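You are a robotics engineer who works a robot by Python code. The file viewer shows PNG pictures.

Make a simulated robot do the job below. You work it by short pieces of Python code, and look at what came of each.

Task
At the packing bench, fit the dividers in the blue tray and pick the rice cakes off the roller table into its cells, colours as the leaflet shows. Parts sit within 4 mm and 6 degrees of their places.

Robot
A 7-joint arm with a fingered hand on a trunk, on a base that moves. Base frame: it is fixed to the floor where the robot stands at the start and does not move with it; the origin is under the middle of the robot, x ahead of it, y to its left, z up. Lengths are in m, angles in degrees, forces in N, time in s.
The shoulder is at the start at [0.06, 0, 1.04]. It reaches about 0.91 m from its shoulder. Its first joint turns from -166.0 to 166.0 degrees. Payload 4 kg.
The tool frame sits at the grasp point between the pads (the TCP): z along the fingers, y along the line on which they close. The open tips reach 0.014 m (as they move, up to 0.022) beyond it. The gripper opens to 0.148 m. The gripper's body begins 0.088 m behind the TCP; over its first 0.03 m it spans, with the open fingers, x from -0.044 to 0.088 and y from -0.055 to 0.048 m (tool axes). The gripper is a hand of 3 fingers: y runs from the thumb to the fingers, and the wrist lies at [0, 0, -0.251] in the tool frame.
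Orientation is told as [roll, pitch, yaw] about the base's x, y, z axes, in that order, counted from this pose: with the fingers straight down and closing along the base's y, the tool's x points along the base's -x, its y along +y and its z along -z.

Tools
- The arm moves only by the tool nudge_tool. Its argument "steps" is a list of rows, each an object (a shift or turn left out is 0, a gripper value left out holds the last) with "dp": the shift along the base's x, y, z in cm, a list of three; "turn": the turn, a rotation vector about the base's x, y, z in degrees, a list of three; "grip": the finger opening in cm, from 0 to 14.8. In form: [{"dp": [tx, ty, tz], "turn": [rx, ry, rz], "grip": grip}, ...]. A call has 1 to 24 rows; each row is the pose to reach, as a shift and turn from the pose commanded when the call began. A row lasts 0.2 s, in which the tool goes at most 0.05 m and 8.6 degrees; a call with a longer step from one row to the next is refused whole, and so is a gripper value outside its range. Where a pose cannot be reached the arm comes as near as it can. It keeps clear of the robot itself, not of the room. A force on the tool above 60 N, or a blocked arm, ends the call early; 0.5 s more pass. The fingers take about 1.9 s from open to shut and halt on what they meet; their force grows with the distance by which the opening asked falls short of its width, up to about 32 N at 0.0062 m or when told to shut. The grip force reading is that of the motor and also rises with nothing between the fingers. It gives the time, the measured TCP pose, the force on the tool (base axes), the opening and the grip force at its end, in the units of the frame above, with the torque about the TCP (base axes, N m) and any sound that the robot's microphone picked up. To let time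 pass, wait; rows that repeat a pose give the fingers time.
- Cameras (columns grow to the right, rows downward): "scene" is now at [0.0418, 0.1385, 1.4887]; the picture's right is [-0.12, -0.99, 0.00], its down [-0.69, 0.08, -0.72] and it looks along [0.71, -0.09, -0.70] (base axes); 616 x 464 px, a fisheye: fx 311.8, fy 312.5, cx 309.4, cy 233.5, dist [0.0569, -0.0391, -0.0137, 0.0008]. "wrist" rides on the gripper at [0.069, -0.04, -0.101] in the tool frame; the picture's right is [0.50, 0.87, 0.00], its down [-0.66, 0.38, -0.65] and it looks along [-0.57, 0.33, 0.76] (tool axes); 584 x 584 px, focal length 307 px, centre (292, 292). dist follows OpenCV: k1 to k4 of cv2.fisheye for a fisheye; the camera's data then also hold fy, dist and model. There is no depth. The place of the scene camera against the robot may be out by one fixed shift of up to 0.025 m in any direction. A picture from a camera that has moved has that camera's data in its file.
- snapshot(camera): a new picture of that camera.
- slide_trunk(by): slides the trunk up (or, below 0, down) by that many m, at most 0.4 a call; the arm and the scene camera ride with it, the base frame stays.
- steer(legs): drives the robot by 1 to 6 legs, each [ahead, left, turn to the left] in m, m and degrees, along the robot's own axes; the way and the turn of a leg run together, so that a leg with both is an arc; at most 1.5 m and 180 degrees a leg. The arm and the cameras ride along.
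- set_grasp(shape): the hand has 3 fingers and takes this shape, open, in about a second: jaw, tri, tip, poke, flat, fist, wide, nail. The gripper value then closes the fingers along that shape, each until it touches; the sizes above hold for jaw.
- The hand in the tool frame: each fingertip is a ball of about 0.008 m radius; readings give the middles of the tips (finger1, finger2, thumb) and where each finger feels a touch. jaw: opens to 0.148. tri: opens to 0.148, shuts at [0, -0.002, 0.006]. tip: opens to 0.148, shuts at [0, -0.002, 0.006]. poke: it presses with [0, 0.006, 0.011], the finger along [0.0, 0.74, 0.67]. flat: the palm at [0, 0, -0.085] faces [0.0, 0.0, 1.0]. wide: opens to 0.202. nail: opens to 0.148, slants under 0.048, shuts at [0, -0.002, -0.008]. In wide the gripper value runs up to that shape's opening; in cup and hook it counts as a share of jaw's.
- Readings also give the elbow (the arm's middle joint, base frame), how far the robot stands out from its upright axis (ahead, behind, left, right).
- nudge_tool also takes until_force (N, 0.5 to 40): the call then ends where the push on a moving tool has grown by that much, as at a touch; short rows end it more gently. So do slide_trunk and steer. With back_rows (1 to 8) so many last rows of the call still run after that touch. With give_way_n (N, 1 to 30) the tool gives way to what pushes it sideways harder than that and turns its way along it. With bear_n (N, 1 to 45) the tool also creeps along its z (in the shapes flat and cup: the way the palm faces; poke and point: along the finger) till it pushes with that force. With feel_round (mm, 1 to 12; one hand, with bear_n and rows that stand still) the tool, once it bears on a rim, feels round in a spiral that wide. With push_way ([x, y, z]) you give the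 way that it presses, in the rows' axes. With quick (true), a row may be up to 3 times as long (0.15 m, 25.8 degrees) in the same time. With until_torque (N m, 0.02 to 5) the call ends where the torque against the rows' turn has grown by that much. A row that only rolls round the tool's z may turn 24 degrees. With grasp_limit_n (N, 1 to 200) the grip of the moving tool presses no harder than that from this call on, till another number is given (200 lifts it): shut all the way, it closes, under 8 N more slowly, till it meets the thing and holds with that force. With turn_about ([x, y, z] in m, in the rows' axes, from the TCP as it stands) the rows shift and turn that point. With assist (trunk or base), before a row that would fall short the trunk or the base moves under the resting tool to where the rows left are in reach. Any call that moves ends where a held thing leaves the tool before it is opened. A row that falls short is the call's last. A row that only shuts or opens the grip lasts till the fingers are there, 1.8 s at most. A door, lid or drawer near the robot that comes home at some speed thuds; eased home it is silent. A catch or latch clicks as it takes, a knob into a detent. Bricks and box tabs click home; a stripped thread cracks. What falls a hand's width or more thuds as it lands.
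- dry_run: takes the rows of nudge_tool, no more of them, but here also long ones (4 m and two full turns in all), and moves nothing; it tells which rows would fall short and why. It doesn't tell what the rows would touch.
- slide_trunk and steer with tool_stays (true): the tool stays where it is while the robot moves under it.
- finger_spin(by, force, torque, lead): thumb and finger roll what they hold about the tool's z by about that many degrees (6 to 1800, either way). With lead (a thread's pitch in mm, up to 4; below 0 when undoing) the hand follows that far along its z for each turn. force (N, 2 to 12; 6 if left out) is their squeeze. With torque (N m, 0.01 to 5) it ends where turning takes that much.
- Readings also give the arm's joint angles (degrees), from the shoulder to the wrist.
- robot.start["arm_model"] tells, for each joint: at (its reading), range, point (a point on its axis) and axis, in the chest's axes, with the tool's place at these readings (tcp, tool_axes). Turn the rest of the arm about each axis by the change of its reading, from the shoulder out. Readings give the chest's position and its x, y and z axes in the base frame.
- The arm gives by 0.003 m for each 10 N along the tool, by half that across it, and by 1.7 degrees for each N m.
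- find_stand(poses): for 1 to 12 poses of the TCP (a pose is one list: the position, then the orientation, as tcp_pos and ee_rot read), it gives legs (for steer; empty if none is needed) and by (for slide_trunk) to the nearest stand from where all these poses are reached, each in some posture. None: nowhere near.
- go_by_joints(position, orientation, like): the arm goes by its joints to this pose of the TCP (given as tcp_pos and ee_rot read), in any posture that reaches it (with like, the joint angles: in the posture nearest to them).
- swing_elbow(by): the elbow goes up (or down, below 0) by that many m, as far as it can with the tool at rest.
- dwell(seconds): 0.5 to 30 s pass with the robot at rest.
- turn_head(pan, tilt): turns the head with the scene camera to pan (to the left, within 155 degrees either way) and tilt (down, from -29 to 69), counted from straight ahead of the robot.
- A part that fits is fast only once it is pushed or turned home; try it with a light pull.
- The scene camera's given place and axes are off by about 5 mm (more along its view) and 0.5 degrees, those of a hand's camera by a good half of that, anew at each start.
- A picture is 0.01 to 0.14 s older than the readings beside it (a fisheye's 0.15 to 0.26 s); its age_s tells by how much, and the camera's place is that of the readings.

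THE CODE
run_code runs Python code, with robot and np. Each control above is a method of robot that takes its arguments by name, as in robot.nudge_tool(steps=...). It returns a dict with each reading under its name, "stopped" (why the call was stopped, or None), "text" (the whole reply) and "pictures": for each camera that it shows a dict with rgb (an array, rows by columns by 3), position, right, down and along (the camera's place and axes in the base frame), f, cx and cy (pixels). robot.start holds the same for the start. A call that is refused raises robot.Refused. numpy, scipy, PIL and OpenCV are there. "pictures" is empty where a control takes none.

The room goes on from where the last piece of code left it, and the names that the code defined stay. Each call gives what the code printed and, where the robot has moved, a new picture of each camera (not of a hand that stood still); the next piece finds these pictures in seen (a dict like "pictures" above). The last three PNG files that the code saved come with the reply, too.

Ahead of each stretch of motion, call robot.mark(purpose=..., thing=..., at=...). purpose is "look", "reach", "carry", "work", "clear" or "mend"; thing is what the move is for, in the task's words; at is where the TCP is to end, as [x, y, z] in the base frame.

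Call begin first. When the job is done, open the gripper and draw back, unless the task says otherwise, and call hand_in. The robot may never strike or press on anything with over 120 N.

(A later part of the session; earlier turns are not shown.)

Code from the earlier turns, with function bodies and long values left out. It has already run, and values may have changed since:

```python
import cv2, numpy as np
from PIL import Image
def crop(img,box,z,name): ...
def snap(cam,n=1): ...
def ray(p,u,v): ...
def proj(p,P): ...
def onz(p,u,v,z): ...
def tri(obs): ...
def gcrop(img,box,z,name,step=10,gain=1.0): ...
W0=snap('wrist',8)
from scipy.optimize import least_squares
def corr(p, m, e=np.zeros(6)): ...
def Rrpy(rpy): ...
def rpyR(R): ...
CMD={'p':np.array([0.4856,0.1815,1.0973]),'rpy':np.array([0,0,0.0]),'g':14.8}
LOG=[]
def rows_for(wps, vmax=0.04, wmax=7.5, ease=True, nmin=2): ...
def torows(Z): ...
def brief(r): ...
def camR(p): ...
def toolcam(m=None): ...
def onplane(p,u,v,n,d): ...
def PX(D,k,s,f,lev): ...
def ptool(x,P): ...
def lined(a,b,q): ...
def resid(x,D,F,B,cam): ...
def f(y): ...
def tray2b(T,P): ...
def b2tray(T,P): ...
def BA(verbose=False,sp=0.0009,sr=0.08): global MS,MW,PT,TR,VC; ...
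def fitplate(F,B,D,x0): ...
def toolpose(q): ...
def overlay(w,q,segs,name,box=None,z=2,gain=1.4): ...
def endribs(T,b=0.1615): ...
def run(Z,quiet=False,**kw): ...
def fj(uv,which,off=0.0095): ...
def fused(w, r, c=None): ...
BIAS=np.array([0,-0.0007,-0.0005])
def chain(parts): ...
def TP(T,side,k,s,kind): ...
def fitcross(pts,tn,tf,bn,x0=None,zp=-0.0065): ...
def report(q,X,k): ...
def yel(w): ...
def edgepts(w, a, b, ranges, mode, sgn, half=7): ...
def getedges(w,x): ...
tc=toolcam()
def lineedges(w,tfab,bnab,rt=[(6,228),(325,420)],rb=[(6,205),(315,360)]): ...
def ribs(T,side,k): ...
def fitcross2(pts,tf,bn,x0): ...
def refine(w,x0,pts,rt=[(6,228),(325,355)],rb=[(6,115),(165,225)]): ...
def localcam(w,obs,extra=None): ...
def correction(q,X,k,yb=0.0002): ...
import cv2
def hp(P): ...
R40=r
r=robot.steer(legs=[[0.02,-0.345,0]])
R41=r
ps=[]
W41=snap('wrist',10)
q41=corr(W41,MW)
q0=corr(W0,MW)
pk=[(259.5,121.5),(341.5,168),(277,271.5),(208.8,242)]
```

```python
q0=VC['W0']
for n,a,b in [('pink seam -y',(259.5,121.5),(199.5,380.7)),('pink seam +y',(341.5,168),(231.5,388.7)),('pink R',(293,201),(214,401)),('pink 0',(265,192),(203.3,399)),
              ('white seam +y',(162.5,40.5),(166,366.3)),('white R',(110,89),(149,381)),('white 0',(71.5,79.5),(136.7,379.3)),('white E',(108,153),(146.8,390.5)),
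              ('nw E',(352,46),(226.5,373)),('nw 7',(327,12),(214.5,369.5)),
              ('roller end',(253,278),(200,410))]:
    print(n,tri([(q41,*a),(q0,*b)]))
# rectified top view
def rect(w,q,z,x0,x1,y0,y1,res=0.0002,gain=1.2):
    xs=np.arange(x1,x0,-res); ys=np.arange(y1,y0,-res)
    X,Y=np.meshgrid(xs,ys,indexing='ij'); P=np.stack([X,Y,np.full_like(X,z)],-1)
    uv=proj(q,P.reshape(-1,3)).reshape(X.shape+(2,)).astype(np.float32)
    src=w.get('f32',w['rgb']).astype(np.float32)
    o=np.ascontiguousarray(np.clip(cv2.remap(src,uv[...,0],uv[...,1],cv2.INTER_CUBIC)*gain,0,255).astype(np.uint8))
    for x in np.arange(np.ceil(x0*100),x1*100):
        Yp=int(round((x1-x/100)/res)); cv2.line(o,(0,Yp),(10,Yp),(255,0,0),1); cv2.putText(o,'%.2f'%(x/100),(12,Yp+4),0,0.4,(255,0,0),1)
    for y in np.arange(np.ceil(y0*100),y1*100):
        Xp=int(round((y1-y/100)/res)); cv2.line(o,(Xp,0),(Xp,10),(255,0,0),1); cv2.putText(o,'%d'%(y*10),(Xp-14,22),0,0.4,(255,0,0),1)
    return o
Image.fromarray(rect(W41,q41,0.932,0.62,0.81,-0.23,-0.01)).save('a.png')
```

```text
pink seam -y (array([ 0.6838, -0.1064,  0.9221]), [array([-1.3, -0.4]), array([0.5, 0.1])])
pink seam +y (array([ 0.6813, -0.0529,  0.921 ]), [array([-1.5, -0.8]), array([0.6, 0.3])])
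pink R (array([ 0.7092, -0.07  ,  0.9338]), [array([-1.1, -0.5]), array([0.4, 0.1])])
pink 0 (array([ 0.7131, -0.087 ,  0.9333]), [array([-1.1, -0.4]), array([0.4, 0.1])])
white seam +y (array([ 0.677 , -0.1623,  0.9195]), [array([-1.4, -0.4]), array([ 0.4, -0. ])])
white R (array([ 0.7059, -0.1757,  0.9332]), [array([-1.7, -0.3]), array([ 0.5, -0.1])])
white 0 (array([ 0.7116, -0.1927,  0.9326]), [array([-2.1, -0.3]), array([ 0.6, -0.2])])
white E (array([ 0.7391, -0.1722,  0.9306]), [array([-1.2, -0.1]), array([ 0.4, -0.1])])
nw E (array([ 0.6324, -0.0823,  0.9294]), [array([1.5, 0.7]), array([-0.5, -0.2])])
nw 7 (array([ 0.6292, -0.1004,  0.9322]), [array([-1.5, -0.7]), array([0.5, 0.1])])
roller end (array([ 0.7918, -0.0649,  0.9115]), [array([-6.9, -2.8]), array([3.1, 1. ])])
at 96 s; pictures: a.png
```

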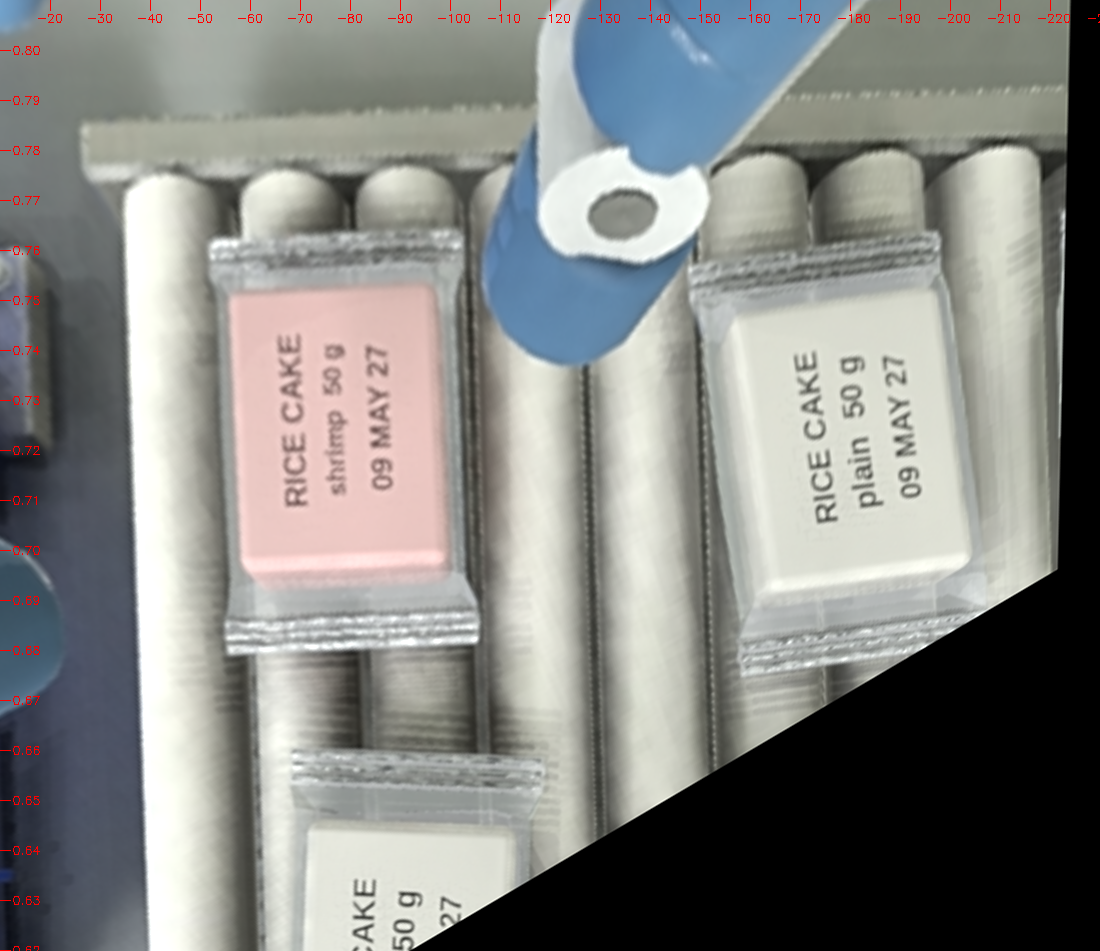

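```python
for c,r_ in LOG:
    ft=np.array(r_['fingertips']); rr=np.linalg.norm(ft[:,:2],axis=1)
    t=[l for l in r_['text'].split('\n') if 'touch' in l or 'feel' in l]
    print(r_['time_s'],'g',round(c['g'],1),'w',r_['width'],'F',r_['grip_force'],(rr*1e3).round(1),(ft[:,2]*1e3).round(1),t)
gcrop(W41['rgb'],(0,170,292,520),3,'a.png',20,1.1)
gcrop(W41['rgb'],(240,300,584,520),3,'b.png',20,1.1)
```

```text
6.0 g 4.5 w 0.041 F 0.1 [24.7 25.7 25.5] [4.2 3.6 5.6] []
9.1 g 0.0 w 0.0014 F 29.5 [6.  6.8 6.6] [5.1 4.9 4.9] ['touch: [-, -, [-0.0009, -0.0072, 0.0036]]']
10.0 g 0.0 w 0.0014 F 22.7 [6.  6.4 5.2] [5.1 5.1 3.9] ['touch: [-, -, [-0.0002, -0.0056, 0.0041]]']
12.4 g 3.2 w 0.0319 F 0.0 [23.2 22.8 25.4] [6.5 4.9 5.7] []
13.1 g 0.0 w 0.0143 F 0.0 [16.4 17.8 14.2] [6.  5.6 6. ] []
14.0 g 0.0 w 0.0023 F 31.8 [6.1 7.7 8. ] [5.1 3.9 6. ] ['touch: [[0.0021, 0.0025, 0.004], -, [0.0007, -0.0045, 0.0058]]']
15.4 g 0.0 w 0.0 F 24.5 [7.9 8.8 7.4] [6.2 6.9 7.3] []
17.2 g 4.6 w 0.0459 F 0.0 [31.8 31.2 31.2] [5.8 6.  6. ] []
19.3 g 0.0 w 0.0053 F 31.6 [ 7.1 10.7  9. ] [4.5 2.7 5.8] ['touch: [[0.0017, 0.0024, 0.0049], [-0.0063, 0.0033, 0.0038], [0.0002, -0.0043, 0.0053]]']
20.9 g 0.0 w 0.006 F 32.2 [6.3 8.4 7.7] [2.5 2.3 5.2] ['touch: [[-0.0014, 0.0038, 0.0049], -, [0.0013, -0.0036, 0.0063]]']
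24.2 g 0.0 w 0.006 F 32.4 [6.3 7.5 7.7] [2.5 1.5 5.2] ['touch: [[-0.0015, 0.004, 0.0057], -, [-0.0009, -0.0032, 0.0045]]']
25.7 g 0.0 w 0.006 F 32.1 [6.3 7.5 7.7] [2.5 1.5 5.2] ['touch: [-, -, [-0.0005, -0.0033, 0.0057]]']
27.8 g 0.0 w 0.0061 F 32.4 [6.3 7.5 7.7] [2.5 1.5 5.2] ['touch: [-, -, [-0.001, -0.0021, 0.0043]]']
29.1 g 0.0 w 0.0061 F 31.7 [6.3 7.5 7.7] [2.5 1.5 5.2] ['touch: [-, -, [-0.0016, -0.0032, 0.0058]]']
31.1 g 0.0 w 0.0061 F 32.0 [6.3 9.  7.7] [2.5 2.1 5.2] ['touch: [-, -, [-0.001, -0.0031, 0.005]]']
32.6 g 3.8 w 0.0384 F 0.0 [27.7 27.9 27.5] [6.1 6.2 6.2] []
35.6 g 3.8 w 0.0382 F 0.1 [26.5 27.9 27.5] [6.3 6.2 6.2] []
36.9 g 3.6 w 0.0363 F 0.3 [26.4 26.1 25.8] [6.  6.3 6.2] []
38.8 g 0.0 w 0.0047 F 16.0 [ 8.7  8.4 10.3] [3.6 4.9 5.2] ['touch: [[0.0041, 0.0021, 0.0052], [-0.0028, 0.0011, 0.004], [-0.0004, -0.0052, 0.005]]']
42.9 g 0.0 w 0.0049 F 16.5 [ 7.7  6.5 11. ] [4.3 5.  6.8] ['touch: [[0.0041, -0.0004, 0.0056], [-0.004, -0.0006, 0.0065], [0.0, -0.0062, 0.0063]]']
45.1 g 0.0 w 0.0052 F 15.5 [ 8.1  6.6 11. ] [3.8 5.3 6.8] ['touch: [[0.0054, 0.0001, 0.0061], [-0.0041, -0.0008, 0.0065], [0.0, -0.0057, 0.0059]]']
47.1 g 0.0 w 0.0047 F 16.2 [8.1 6.6 9.5] [3.8 5.3 6.5] ['touch: [[0.0045, -0.0004, 0.0047], [-0.0042, -0.0008, 0.0068], [0.0002, -0.0061, 0.0061]]']
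48.3 g 0.0 w 0.0047 F 15.8 [8.1 5.3 9.5] [4.3 4.1 6.5] ['touch: [-, -, [-0.0002, -0.0049, 0.0051]]']
49.0 g 0.0 w 0.0047 F 16.2 [7.  6.  9.5] [4.2 3.4 6.5] ['touch: [-, -, [-0.0004, -0.0052, 0.0051]]']
50.5 g 2.4 w 0.0298 F 0.1 [18.6 19.6 24.1] [6.1 6.5 4.8] ['touch: [-, -, [-0.005, -0.0258, 0.0138]]']
52.3 g 0.0 w 0.0 F 13.5 [7.3 8.3 7. ] [7.2 6.5 6.2] []
53.7 g 0.0 w 0.0 F 16.5 [5.5 7.3 5.8] [7.  6.5 6.7] []
56.3 g 0.0 w 0.0 F 15.7 [5.5 7.3 5.8] [7.  6.5 6.7] []
57.7 g 3.0 w 0.0297 F 0.0 [22.3 22.9 22.9] [5.9 5.7 5.7] []
59.6 g 0.0 w 0.0 F 15.8 [6.1 6.  6. ] [6.8 5.8 5.8] []
63.4 g 3.6 w 0.035 F 0.1 [26.5 25.9 25.5] [6.1 5.8 5.5] []
65.1 g 0.0 w 0.0027 F 16.9 [ 8.3 11.  11.6] [6.7 4.9 7.1] ['touch: [[0.0049, -0.0005, 0.0064], [-0.0087, -0.0007, 0.0043], [0.0006, -0.0048, 0.0068]]']
66.8 g 0.0 w 0.0032 F 17.5 [6.6 8.4 9.5] [4.4 4.  6.5] ['touch: [[0.0016, 0.0024, 0.0046], -, [-0.0004, -0.0036, 0.0061]]']
70.1 g 0.0 w 0.0029 F 17.1 [6.9 8.4 9.5] [4.4 4.  6.5] ['touch: [[0.0016, 0.0018, 0.0049], -, [0.0004, -0.0043, 0.0059]]']
72.1 g 0.0 w 0.0029 F 17.1 [6.9 8.4 9.5] [4.4 4.  6.5] ['touch: [[0.0022, 0.0025, 0.0054], -, [-0.0003, -0.0046, 0.0057]]']
75.1 g 0.0 w 0.0034 F 17.0 [6.9 8.4 9.5] [4.4 4.  6.5] ['touch: [[0.0019, 0.0029, 0.0047], -, [-0.0002, -0.004, 0.006]]']
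76.4 g 2.6 w 0.025 F 0.0 [20.8 21.5 20.8] [6.1 5.7 5.7] []
80.0 g 3.6 w 0.0335 F 0.0 [25.5 25.3 26.5] [5.9 6.3 7.9] []
81.7 g 0.0 w 0.0024 F 17.0 [8.5 8.  8.3] [5.1 4.8 5.6] ['touch: [[0.0043, 0.0032, 0.0047], [-0.0031, 0.0025, 0.005], [-0.0001, -0.0026, 0.0062]]']
85.6 g 0.0 w 0.0018 F 17.0 [8.1 7.4 9.2] [5.4 4.2 6.8] ['touch: [[0.0051, 0.0015, 0.0056], [-0.0042, 0.0011, 0.0067], [0.0002, -0.0049, 0.007]]']
87.5 g 0.0 w 0.0021 F 16.6 [8.1 7.4 9.2] [5.4 4.2 6.8] ['touch: [[0.0047, 0.001, 0.0062], [-0.0041, 0.0005, 0.006], [0.0003, -0.0051, 0.0059]]']
90.5 g 0.0 w 0.0027 F 17.1 [8.1 7.4 9.4] [5.4 4.2 5.6] ['touch: [[0.0048, 0.0009, 0.006], [-0.0046, 0.0011, 0.0057], [-0.0007, -0.0049, 0.006]]']
93.0 g 7.5 w 0.0712 F 0.0 [44.5 44.3 44.4] [6.  6.2 6.1] []
at 96 s; pictures: a.png, b.png
```

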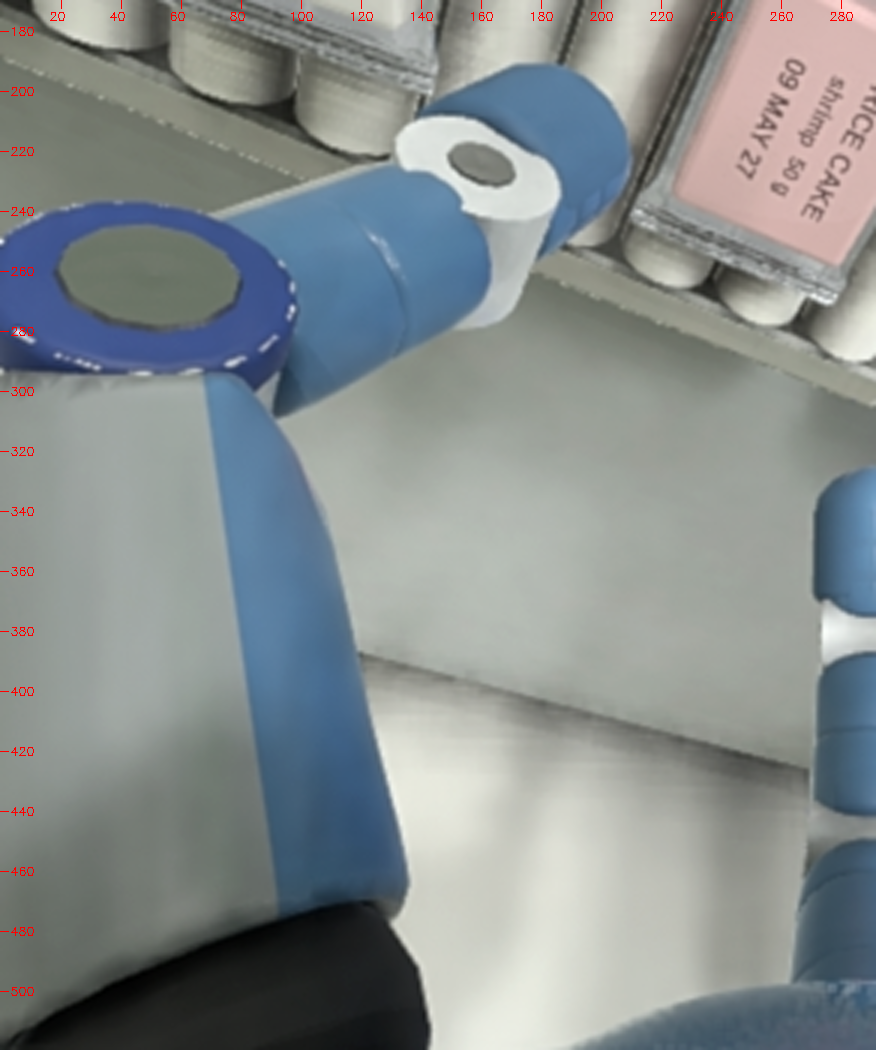

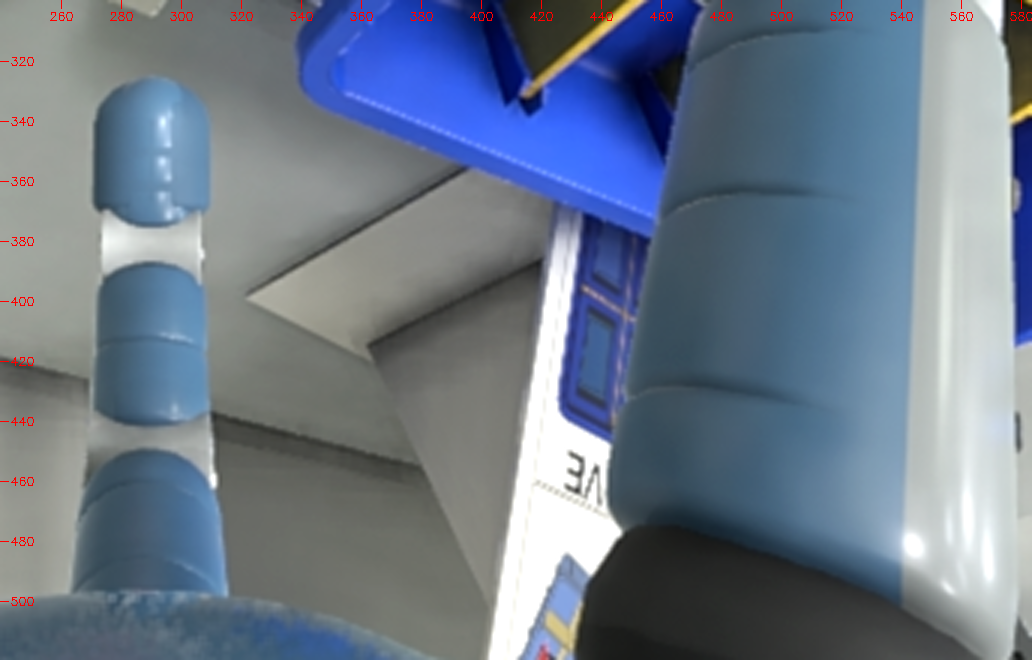

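```python
def onx(u,v,x):
    d=ray(tc,u,v); o=np.array(tc['position']); return o+d*(x-o[0])/d[0]
for n,u,v,xs in [('distal hub',160,224,(0.008,0.009,0.01)),('mid hub',50,262,(0.01,0.012))]:
    for x in xs: print(n,x,(onx(u,v,x)*1e3).round(1))
for u,v in [(208,222),(203,203),(190,193),(175,191),(160,195),(142,206),(132,220),(125,226),(100,233),(74,242),(198,241),(180,256),(170,275),(120,291),(93,308)]:
    print((u,v),(onx(u,v,0)*1e3).round(1))
print(proj(tc,np.array([[0,-0.0453,0.006],[0.04,0.023,0.006],[-0.04,0.023,0.006]])))
# side view of the thumb, rectified on x=0
ys=np.arange(-0.11,0.0,0.00015); zs=np.arange(-0.09,0.03,0.00015)
Zz,Yy=np.meshgrid(zs,ys,indexing='ij'); P=np.stack([np.zeros_like(Yy)+0.003,Yy,Zz],-1)
uv=proj(tc,P.reshape(-1,3)).reshape(Yy.shape+(2,)).astype(np.float32)
o=np.ascontiguousarray(np.clip(cv2.remap(W41['f32'],uv[...,0],uv[...,1],cv2.INTER_CUBIC)*1.2,0,255).astype(np.uint8))
for y in range(-110,0,10): X=int((y/1e3+0.11)/0.00015); cv2.line(o,(X,0),(X,799),(255,0,0),1); cv2.putText(o,str(y),(X+2,12),0,0.4,(255,0,0),1)
for z in range(-90,30,10): Y=int((z/1e3+0.09)/0.00015); cv2.line(o,(0,Y),(799,Y),(255,0,0),1); cv2.putText(o,str(z),(2,Y+12),0,0.4,(255,0,0),1)
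Image.fromarray(o).save('a.png')
```

```text
distal hub 0.008 [  8.  -51.5 -14.4]
distal hub 0.009 [  9.  -51.3 -15.8]
distal hub 0.01 [ 10.  -51.1 -17.2]
mid hub 0.01 [ 10.  -64.7 -47. ]
mid hub 0.012 [ 12.  -63.8 -48.9]
(208, 222) [  0.  -38.7  12.4]
(203, 203) [  0.  -43.7  24.8]
(190, 193) [  0.  -50.2  27.5]
(175, 191) [  0.  -55.5  23.2]
(160, 195) [  0.  -59.   14.9]
(142, 206) [  0.  -61.3   2.5]
(132, 220) [  0.  -60.9  -7.6]
(125, 226) [  0.  -61.3 -12.2]
(100, 233) [  0.  -65.3 -20.1]
(74, 242) [  0.  -68.5 -27.9]
(198, 241) [  0.  -39.2  -2.8]
(180, 256) [  0.  -42.4 -15.1]
(170, 275) [  0.  -42.6 -25.6]
(120, 291) [  0.  -51.9 -38.8]
(93, 308) [  0.  -54.9 -47. ]
[[188.0696 222.0251]
 [394.3022 222.5953]
 [289.5813 340.4557]]
at 96 s; pictures: a.png
```

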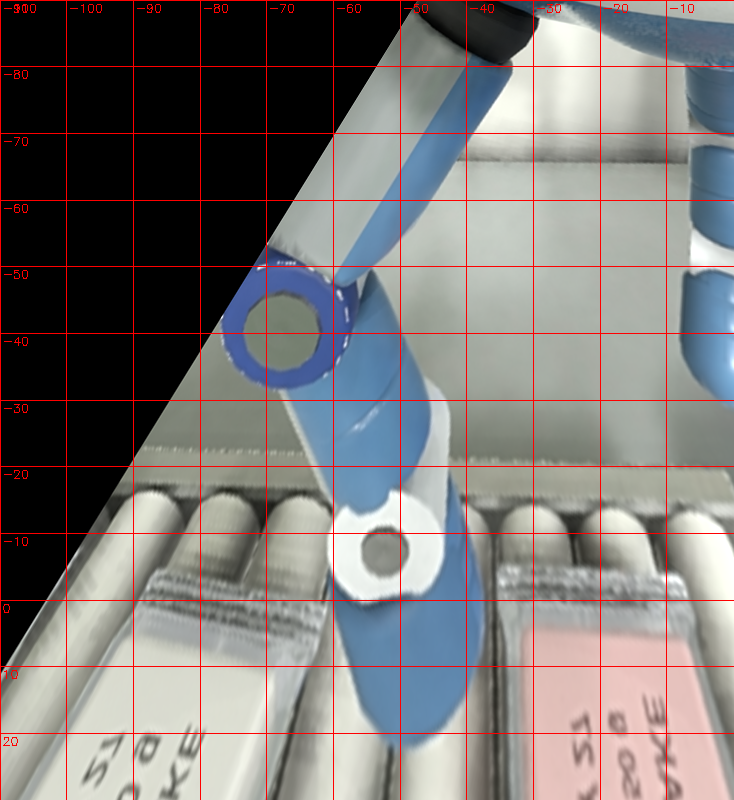

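```python
CMD.update(p=np.array([0.710,-0.0698,1.0095]),rpy=np.array([0.,0.,0.05]),g=7.5)
def gpose(c,yaw,off=0.0103,z=0.932):
    a=np.radians(yaw); return np.array([c[0]-np.sin(a)*off,c[1]+np.cos(a)*off,z])
g=gpose((0.7262,-0.0772),2.3)
robot.mark(purpose='reach',thing='pink rice cake',at=g.tolist())
Z=rows_for([(g+[-0.002,0,0.03],[0,0,2.0],8.6),(g,[0,0,2.3],8.6)],vmax=0.025)
r=run(Z)
W42=snap('wrist',6); R42=r; C42=dict(CMD)
q=fused(W42,r)
Image.fromarray(rect(W42,q,0.932,0.66,0.79,-0.14,-0.01,0.00015)).save('a.png')
```

```text
time_s: 97.1
tcp_pos: [0.7262, -0.0676, 0.9324]
ee_rot: [-0.1, 0.0, 2.4]
force: [-0.3, 0.3, 0.2]
torque: [0.02, 0.0, 0.04]
width: 0.0852
grip_force: 0.1
fingertips: [[0.0441, 0.025, 0.0062], [-0.0443, 0.0255, 0.0063], [0.0005, -0.0512, 0.0064]]
joint angles: [-22.2, 32.0, -39.4, 95.6, 22.5, 60.6, -116.5]
CMD {'p': array([ 0.7258, -0.0669,  0.932 ]), 'rpy': array([0. , 0. , 2.3]), 'g': 8.6}
at 97 s; pictures: scene, wrist, a.png
```

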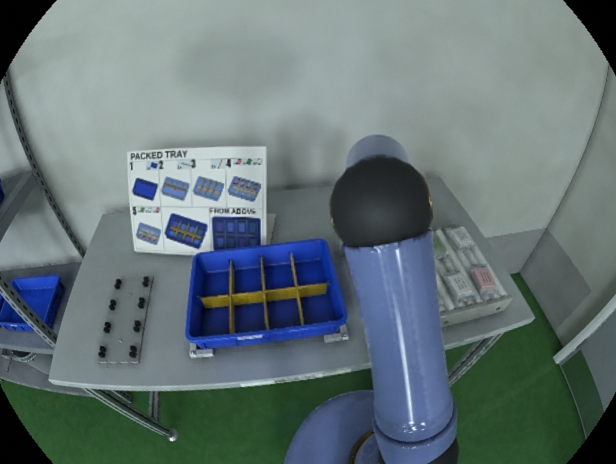

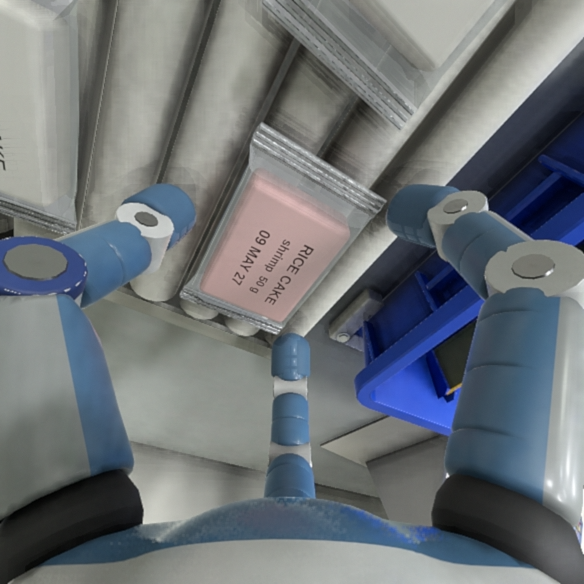

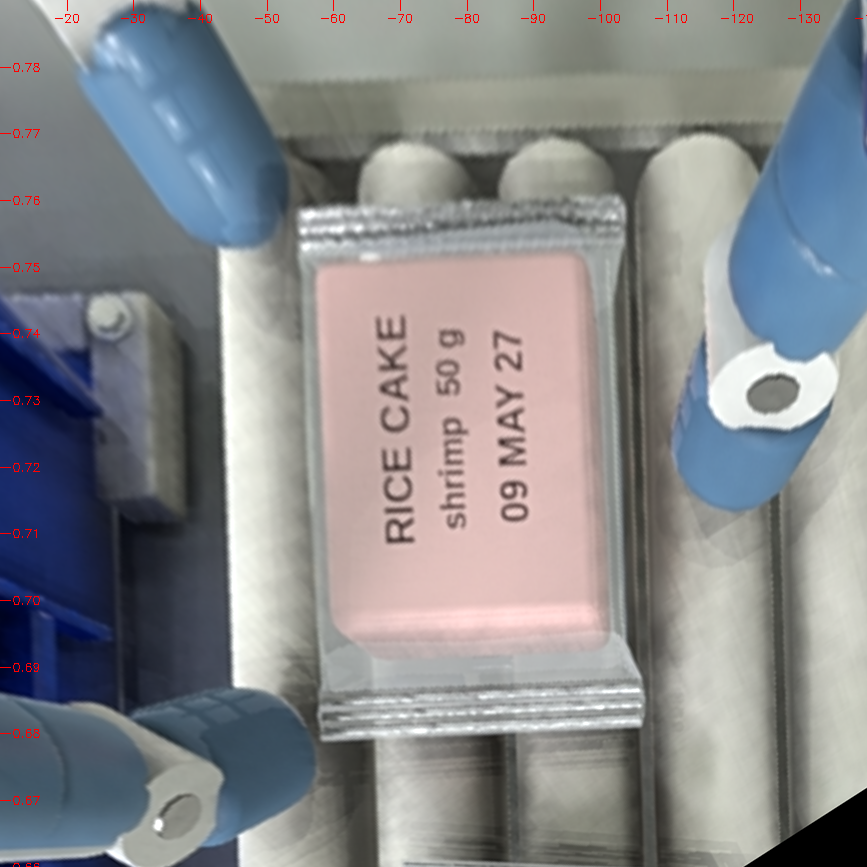

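```python
q42=fused(W42,R42,C42)
q41=fused(W41,R41,dict(p=np.array([0.710,-0.0698,1.0095])))
gcrop(W42['rgb'],(165,110,405,350),4,'a.png',10,1.3)
from scipy.ndimage import map_coordinates, gaussian_filter
def packpts(c,yaw,U):
    a=np.radians(yaw); R=np.array([[np.cos(a),-np.sin(a),0],[np.sin(a),np.cos(a),0],[0,0,1]])
    return np.asarray(c)+np.asarray(U)@R.T
def gray(w):
    g=w.get('f32',w['rgb']).astype(np.float32); return g.mean(2)
def samp(G,q,P):
    uv=proj(q,P.reshape(-1,3)); return map_coordinates(G,[uv[:,1],uv[:,0]],order=1,mode='nearest').reshape(P.shape[:-1])
xs=np.arange(-0.021,0.02101,0.00025); ys=np.arange(-0.0155,0.01551,0.00025)
UX,UY=np.meshgrid(xs,ys,indexing='ij'); UU=np.stack([UX,UY,0*UX],-1)
def nrm(I,s=1.2):
    I=np.log(np.maximum(I,1)); I=gaussian_filter(I,s)-gaussian_filter(I,10); return (I-I.mean())/I.std()
best=[]
for z in np.arange(0.926,0.9381,0.001):
    T=nrm(samp(gray(W42),q42,packpts([0.7255,-0.0782,z],2.3,UU)))
    f=lambda e:(nrm(samp(gray(W41),q41,packpts([0.7255+e[0]*1e-3,-0.0782+e[1]*1e-3,z],2.3+e[2],UU)))-T).ravel()
    s=min((least_squares(f,[a,b,0],diff_step=None,x_scale=1,jac='3-point') for a in (-1.5,0,1.5) for b in (-1,1)),key=lambda s:s.cost)
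    print(round(z,3),s.x.round(2),round(1-s.cost/T.size,3))
```

```text
0.926 [-1.18 -0.84  0.08] 0.896
0.927 [-1.   -0.7   0.07] 0.916
0.928 [-0.82 -0.57  0.07] 0.934
0.929 [-0.64 -0.43  0.08] 0.949
0.93 [-0.46 -0.29  0.08] 0.96
0.931 [-0.28 -0.15  0.09] 0.967
0.932 [-0.1  -0.01  0.1 ] 0.97
0.933 [0.08 0.12 0.1 ] 0.969
0.934 [0.27 0.26 0.11] 0.963
0.935 [0.45 0.4  0.12] 0.953
0.936 [0.63 0.54 0.12] 0.939
0.937 [0.81 0.68 0.12] 0.92
0.938 [0.99 0.82 0.15] 0.894
at 97 s; pictures: a.png
```

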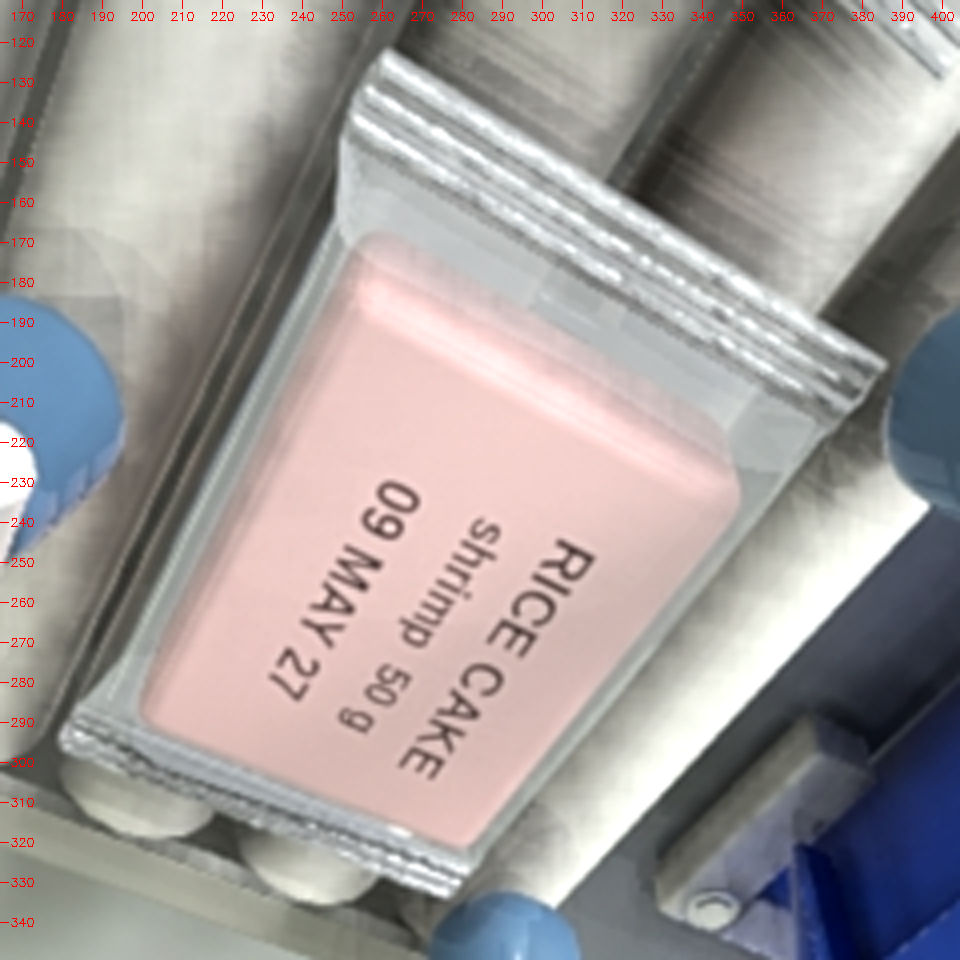

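```python
pk2=[(260.8,120.8),(386.7,200),(277,334),(178.3,295)]
Ps=[]
for a,b in zip(pk,pk2):
    X,e=tri([(q41,*a),(q42,*b)]); print(X.round(4),e); Ps.append(X)
for z in (0.920,0.922,0.924):
    P=np.array([onz(q42,u,v,z) for u,v in pk2]); d=(P[2]+P[3]-P[0]-P[1]); print(z,np.linalg.norm(P-np.roll(P,-1,0),axis=1).round(4),P.mean(0),np.degrees(np.arctan2(d[1],d[0])))
    P=np.array([onz(q41,u,v,z) for u,v in pk]); d=(P[2]+P[3]-P[0]-P[1]); print(z,np.linalg.norm(P-np.roll(P,-1,0),axis=1).round(4),P.mean(0),np.degrees(np.arctan2(d[1],d[0])))
```

```text
[ 0.6769 -0.1068  0.9506] [array([ 0. , -0.1]), array([-0. ,  0.2])]
[ 0.6809 -0.0528  0.9212] [array([-0.1,  0.1]), array([ 0.1, -0.2])]
[ 0.7676 -0.0494  0.9225] [array([-0.1,  0. ]), array([ 0.1, -0. ])]
[ 0.7693 -0.1033  0.9227] [array([-0.1, -0. ]), array([0.1, 0. ])]
0.92 [0.0539 0.089  0.0551 0.0885] [ 0.7267 -0.0774  0.92  ] 2.225234401953524
0.92 [0.054  0.0883 0.0546 0.0874] [ 0.7263 -0.0776  0.92  ] 2.3025224553540555
0.922 [0.053  0.0874 0.0541 0.0869] [ 0.7255 -0.0779  0.922 ] 2.225234401953517
0.922 [0.0535 0.0873 0.054  0.0865] [ 0.7254 -0.078   0.922 ] 2.3025224553540613
0.924 [0.052  0.0858 0.0531 0.0853] [ 0.7243 -0.0785  0.924 ] 2.225234401953519
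0.924 [0.0529 0.0864 0.0534 0.0856] [ 0.7245 -0.0783  0.924 ] 2.3025224553540555
at 97 s; pictures: none, as the robot has not moved
```

```python
TM={'pink':nrm(samp(gray(W42),q42,packpts([0.7255,-0.0781,0.9323],2.25,UU)))}
def fitpack(w,q,c0,yaw0,tm='pink',search=0.006,dyaw=6,free=False,zfix=True,show=True):
    # pose of a pack's printed top (centre, yaw); with free also height and tilt
    G=gray(w); T=TM[tm]; c0=np.array(c0,float); cand=[]
    ex=np.arange(-0.021-search,0.02101+search,0.00025); ey=np.arange(-0.0155-search,0.01551+search,0.00025)
    EX,EY=np.meshgrid(ex,ey,indexing='ij'); EE=np.stack([EX,EY,0*EX],-1)
    for dy in np.arange(-dyaw,dyaw+0.1,2):
        I=nrm(samp(G,q,packpts(c0,yaw0+dy,EE)),2.0).astype(np.float32)
        m=cv2.matchTemplate(I,gaussian_filter(T,1.5).astype(np.float32),cv2.TM_CCOEFF_NORMED); i,j=np.unravel_index(m.argmax(),m.shape)
        cand.append((m.max(),packpts(c0,yaw0+dy,[i*0.00025-search,j*0.00025-search,0]),yaw0+dy))
    sc,c1,y1=max(cand,key=lambda t:t[0])
    def pts(e):
        U=UU.copy()
        if len(e)>4: U[...,2]=UU[...,0]*np.radians(e[4])+UU[...,1]*np.radians(e[5])
        d=np.array([e[0],e[1],0.])
        if len(e)>3: v=c1-q['position']; d=d+v/v[2]*e[3]
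        return packpts(c1+d*1e-3,y1+e[2],U),c1+d*1e-3
    f=lambda e:(nrm(samp(G,q,pts(e)[0]))-T).ravel()
    def jac(e):
        return np.stack([(f(e+0.05*v)-f(e-0.05*v))/0.1 for v in np.eye(len(e))],1)
    s=least_squares(f,np.zeros(3),jac)
    if free or not zfix: s=least_squares(f,np.r_[s.x,np.zeros(3 if free else 1)],jac)
    c=pts(s.x)[1]; yaw=y1+s.x[2]
    if show: print('pack',c.round(4),'yaw',round(yaw,2),'slopes',s.x[4:].round(1),'ncc',round(1-s.cost/T.size,3))
    return c,yaw,1-s.cost/T.size
cw,yw,_=fitpack(W41,q41,[0.723,-0.182,0.9323],7,free=True)
cw,yw,_=fitpack(W41,q41,[0.723,-0.182,0.9323],7)
robot.mark(purpose='reach',thing='pink rice cake',at=CMD['p'].tolist())
r=run([np.r_[CMD['p'],CMD['rpy'],0]],grasp_limit_n=6)
W43=snap('wrist',4); R43=r; C43=dict(CMD); q43=fused(W43,r)
fitpack(W43,q43,[0.7255,-0.078,0.9323],2.25,free=True); fitpack(W43,q43,[0.7255,-0.078,0.9323],2.25)
```

```text
pack [ 0.7228 -0.1822  0.9324] yaw 7.62 slopes [ 0.1 -0.3] ncc 0.869
pack [ 0.7229 -0.1822  0.9323] yaw 7.63 slopes [] ncc 0.868
time_s: 98.4
tcp_pos: [0.7262, -0.0674, 0.9328]
ee_rot: [-0.1, 0.0, 2.4]
force: [-0.9, 0.5, 0.5]
mean force: [0.2, -0.15, 0.43]
torque: [0.0, -0.01, 0.03]
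width: 0.067
grip_force: 0.0
fingertips: [[0.0332, 0.02, 0.0064], [-0.0334, 0.02, 0.0064], [0.0006, -0.0452, 0.0059]]
touch: [[0.0332, 0.0125, 0.0091], [-0.0336, 0.0135, 0.0094], [-0.0004, -0.0397, 0.0079]]
joint angles: [-22.3, 32.0, -39.4, 95.6, 22.5, 60.6, -116.5]
CMD {'p': array([ 0.7258, -0.0669,  0.932 ]), 'rpy': array([0. , 0. , 2.3]), 'g': 0.0}
pack [ 0.7256 -0.0811  0.9321] yaw 2.22 slopes [-0.  0.] ncc 0.997
pack [ 0.7255 -0.0811  0.9323] yaw 2.2 slopes [] ncc 0.997
at 98 s; pictures: scene, wrist
```

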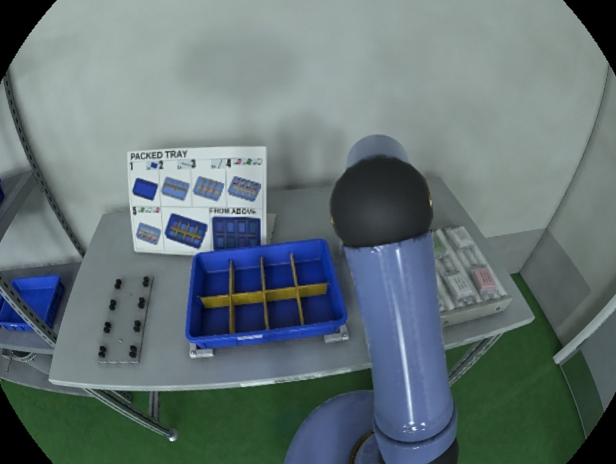

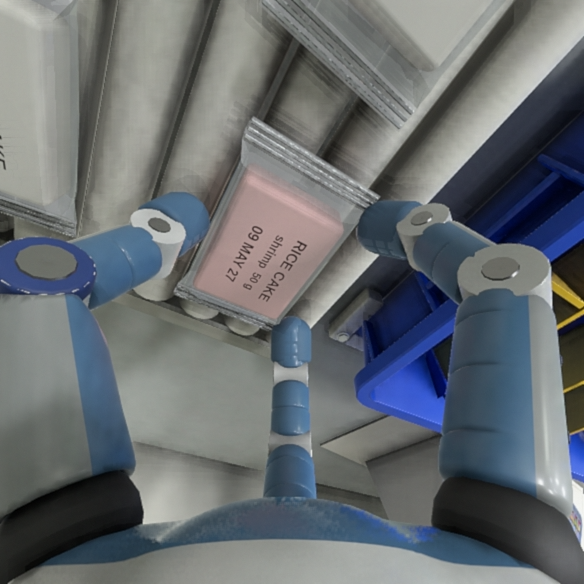

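```python
print(r['text'])
r=robot.dwell(seconds=0.5); print(r['text'])
W43=snap('wrist',4); q43=fused(W43,r)
fitpack(W43,q43,[0.7255,-0.081,0.9323],2.25,free=True)
gcrop(W43['rgb'],(140,100,420,380),3,'a.png',20,1.3)
```

```text
time_s: 98.4
tcp_pos: [0.7262, -0.0674, 0.9328]
ee_rot: [-0.1, 0.0, 2.4]
force: [-0.9, 0.5, 0.5]
mean force: [0.2, -0.15, 0.43]
torque: [0.0, -0.01, 0.03]
width: 0.067
grip_force: 0.0
shape: jaw
fingertips: [[0.0332, 0.02, 0.0064], [-0.0334, 0.02, 0.0064], [0.0006, -0.0452, 0.0059]]
touch: [[0.0332, 0.0125, 0.0091], [-0.0336, 0.0135, 0.0094], [-0.0004, -0.0397, 0.0079]]
joint angles: [-22.3, 32.0, -39.4, 95.6, 22.5, 60.6, -116.5]
elbow: [0.4465, 0.0434, 1.3125]
joints allow a turn about the tool's z of: [320.0, -70.0]
trunk travel left (down, up): [-0.476, 0.114]
robot x, y, heading: [0.1872, -0.0081, -0.0]
stands out: [0.601, 0.348, 0.326, 0.31]
chest position: [0.19, -0.0127, 1.0404]
chest axes: [[1.0, -0.0014, 0.0], [0.0014, 1.0, -0.0001], [0.0, 0.0001, 1.0]]
head pan, tilt: [-7.0, 44.1]
time_s: 98.9
tcp_pos: [0.7261, -0.067, 0.9321]
ee_rot: [-0.2, 0.0, 2.4]
force: [-0.8, 0.8, 2.4]
mean force: [-0.2, 0.22, 2.22]
torque: [-0.02, 0.02, -0.01]
width: 0.0625
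grip_force: 0.1
shape: jaw
fingertips: [[0.0294, 0.018, 0.0055], [-0.03, 0.0175, 0.0058], [0.0006, -0.046, 0.0076]]
touch: [[0.0287, 0.0121, 0.0102], [-0.0302, 0.0117, 0.0089], [0.0004, -0.0395, 0.0101]]
joint angles: [-22.3, 31.9, -39.5, 95.6, 22.4, 60.6, -116.4]
elbow: [0.4465, 0.0434, 1.3125]
trunk travel left (down, up): [-0.476, 0.114]
robot x, y, heading: [0.1872, -0.0081, -0.0]
stands out: [0.599, 0.348, 0.327, 0.31]
chest position: [0.1899, -0.0127, 1.0405]
chest axes: [[1.0, -0.0014, 0.0], [0.0014, 1.0, -0.0002], [0.0, 0.0002, 1.0]]
head pan, tilt: [-7.0, 44.1]
pack [ 0.7257 -0.0823  0.9317] yaw 2.35 slopes [0. 0.] ncc 0.996
at 99 s; pictures: scene, wrist, a.png
```

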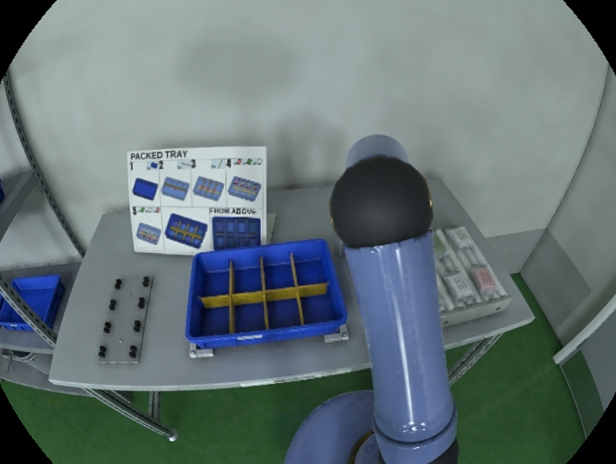

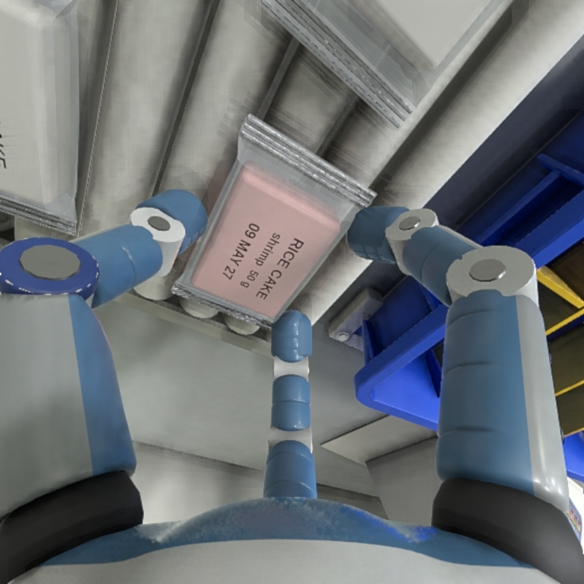

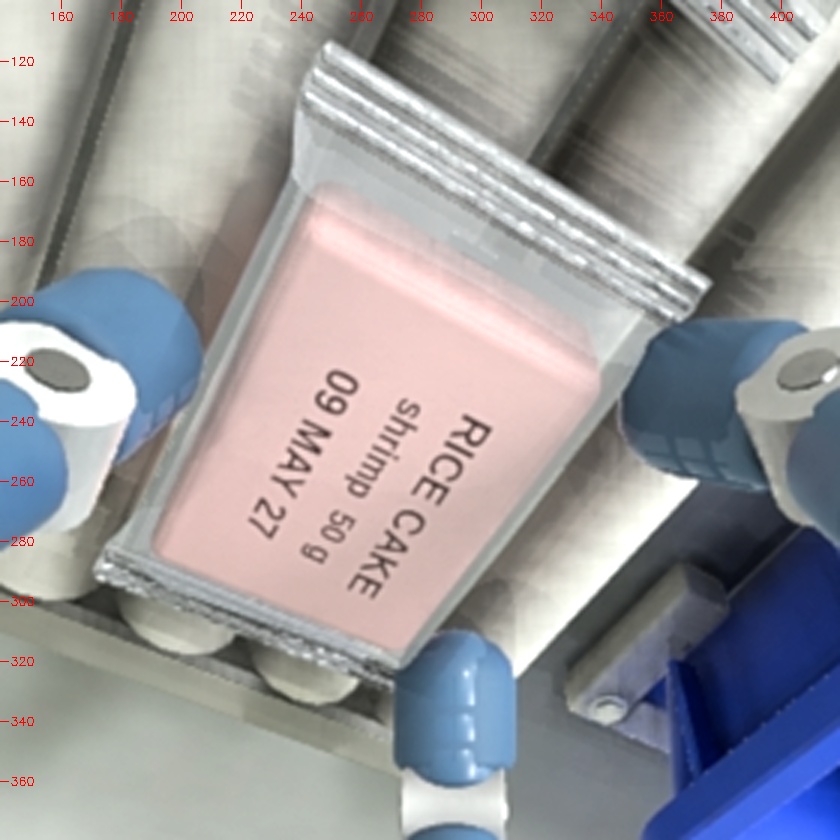

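```python
def brief(r):
    print('\n'.join(l for l in r['text'].split('\n') if not l.startswith(('elbow','joints allow','trunk travel','robot x','stands out','chest','head pan','shape'))))
r=robot.dwell(seconds=0.6); brief(r)
W43=snap('wrist',4); q43=fused(W43,r)
fitpack(W43,q43,[0.7255,-0.082,0.9323],2.25,free=True)
gcrop(W43['rgb'],(140,100,420,380),3,'a.png',20,1.3)
```

```text
time_s: 99.5
tcp_pos: [0.7261, -0.067, 0.9319]
ee_rot: [-0.1, 0.0, 2.4]
force: [-0.4, 1.1, 1.4]
mean force: [-0.11, 0.8, 1.85]
torque: [0.02, 0.01, 0.0]
width: 0.0597
grip_force: 0.1
fingertips: [[0.0243, 0.0152, 0.0063], [-0.0233, 0.0151, 0.0067], [0.0, -0.0491, 0.0061]]
touch: [[0.0244, 0.009, 0.0087], [-0.0236, 0.0092, 0.0089], [0.0, -0.0427, 0.0092]]
joint angles: [-22.3, 31.9, -39.4, 95.6, 22.4, 60.6, -116.5]
pack [ 0.7258 -0.0849  0.9318] yaw 2.23 slopes [0. 0.] ncc 0.996
at 100 s; pictures: scene, wrist, a.png
```

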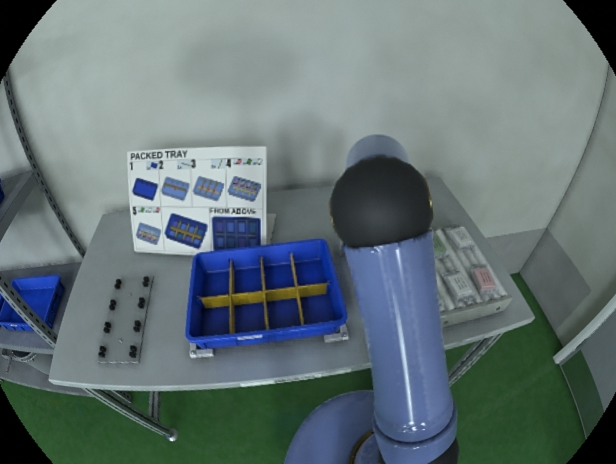

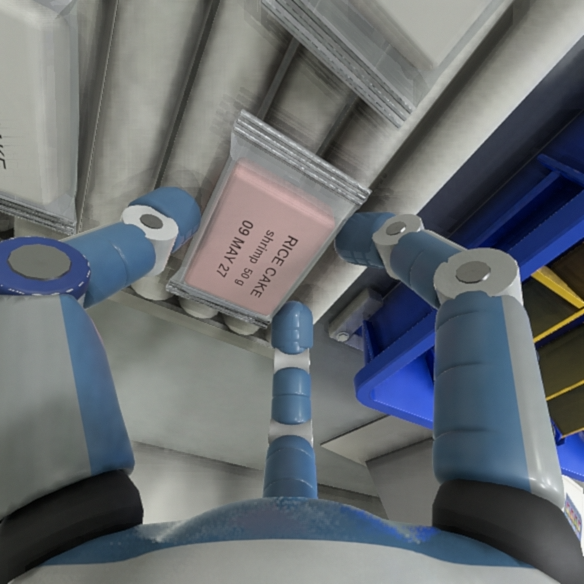

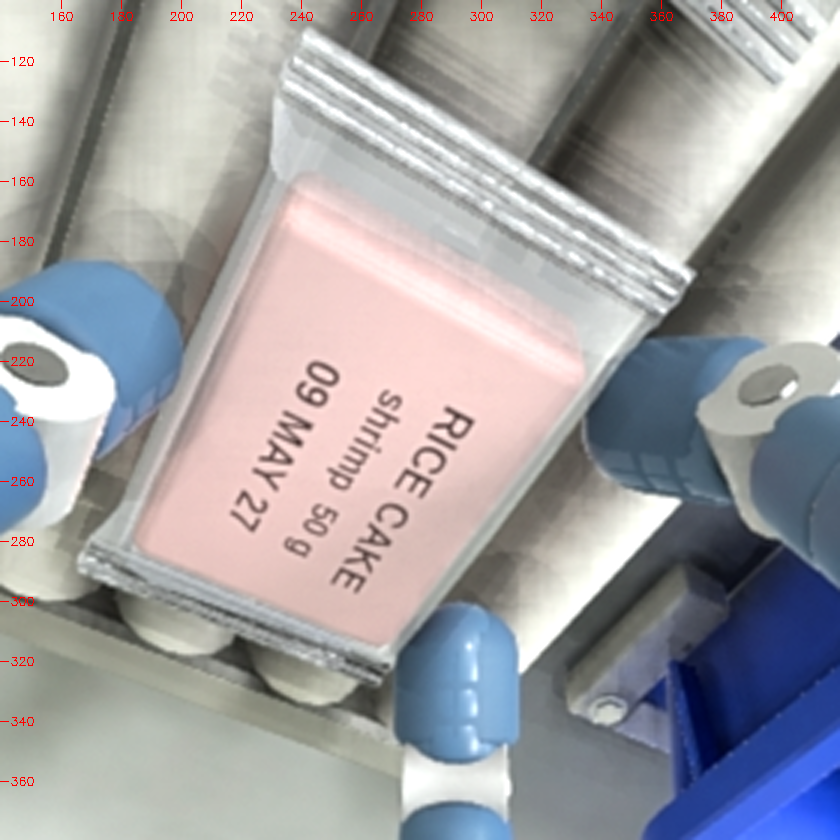

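```python
g=CMD['p']+[0,-0.002,-0.003]
robot.mark(purpose='mend',thing='pink rice cake',at=g.tolist())
r=run([np.r_[CMD['p'],CMD['rpy'],7.8],np.r_[g,CMD['rpy'],7.8],np.r_[g,CMD['rpy'],7.8],np.r_[g,CMD['rpy'],6.6],np.r_[g,CMD['rpy'],6.6],np.r_[g,CMD['rpy'],6.6]],grasp_limit_n=10)
W43=snap('wrist',3); q43=fused(W43,r)
gcrop(W43['rgb'],(140,100,420,380),3,'a.png',20,1.3)
fitpack(W43,q43,[0.7255,-0.082,0.9323],2.25,free=True)
```

```text
time_s: 102.1
tcp_pos: [0.7232, -0.0683, 0.93]
ee_rot: [-0.1, 0.0, 2.4]
force: [0.3, -0.2, 2.8]
mean force: [0.04, 0.17, 1.24]
torque: [0.08, -0.01, 0.02]
width: 0.0651
grip_force: 2.2
fingertips: [[0.0297, 0.021, 0.0046], [-0.0303, 0.0207, 0.005], [0.0004, -0.043, 0.006]]
touch: [[0.0296, 0.0153, 0.0074], [-0.0305, 0.0145, 0.007], [-0.0002, -0.0382, 0.0081]]
joint angles: [-22.0, 32.1, -39.3, 95.8, 22.6, 60.3, -116.8]
CMD {'p': array([ 0.7258, -0.0689,  0.929 ]), 'rpy': array([0. , 0. , 2.3]), 'g': 6.6}
pack [ 0.7252 -0.0804  0.9315] yaw 1.94 slopes [ 0.  -0.3] ncc 0.997
at 102 s; pictures: scene, wrist, a.png
```

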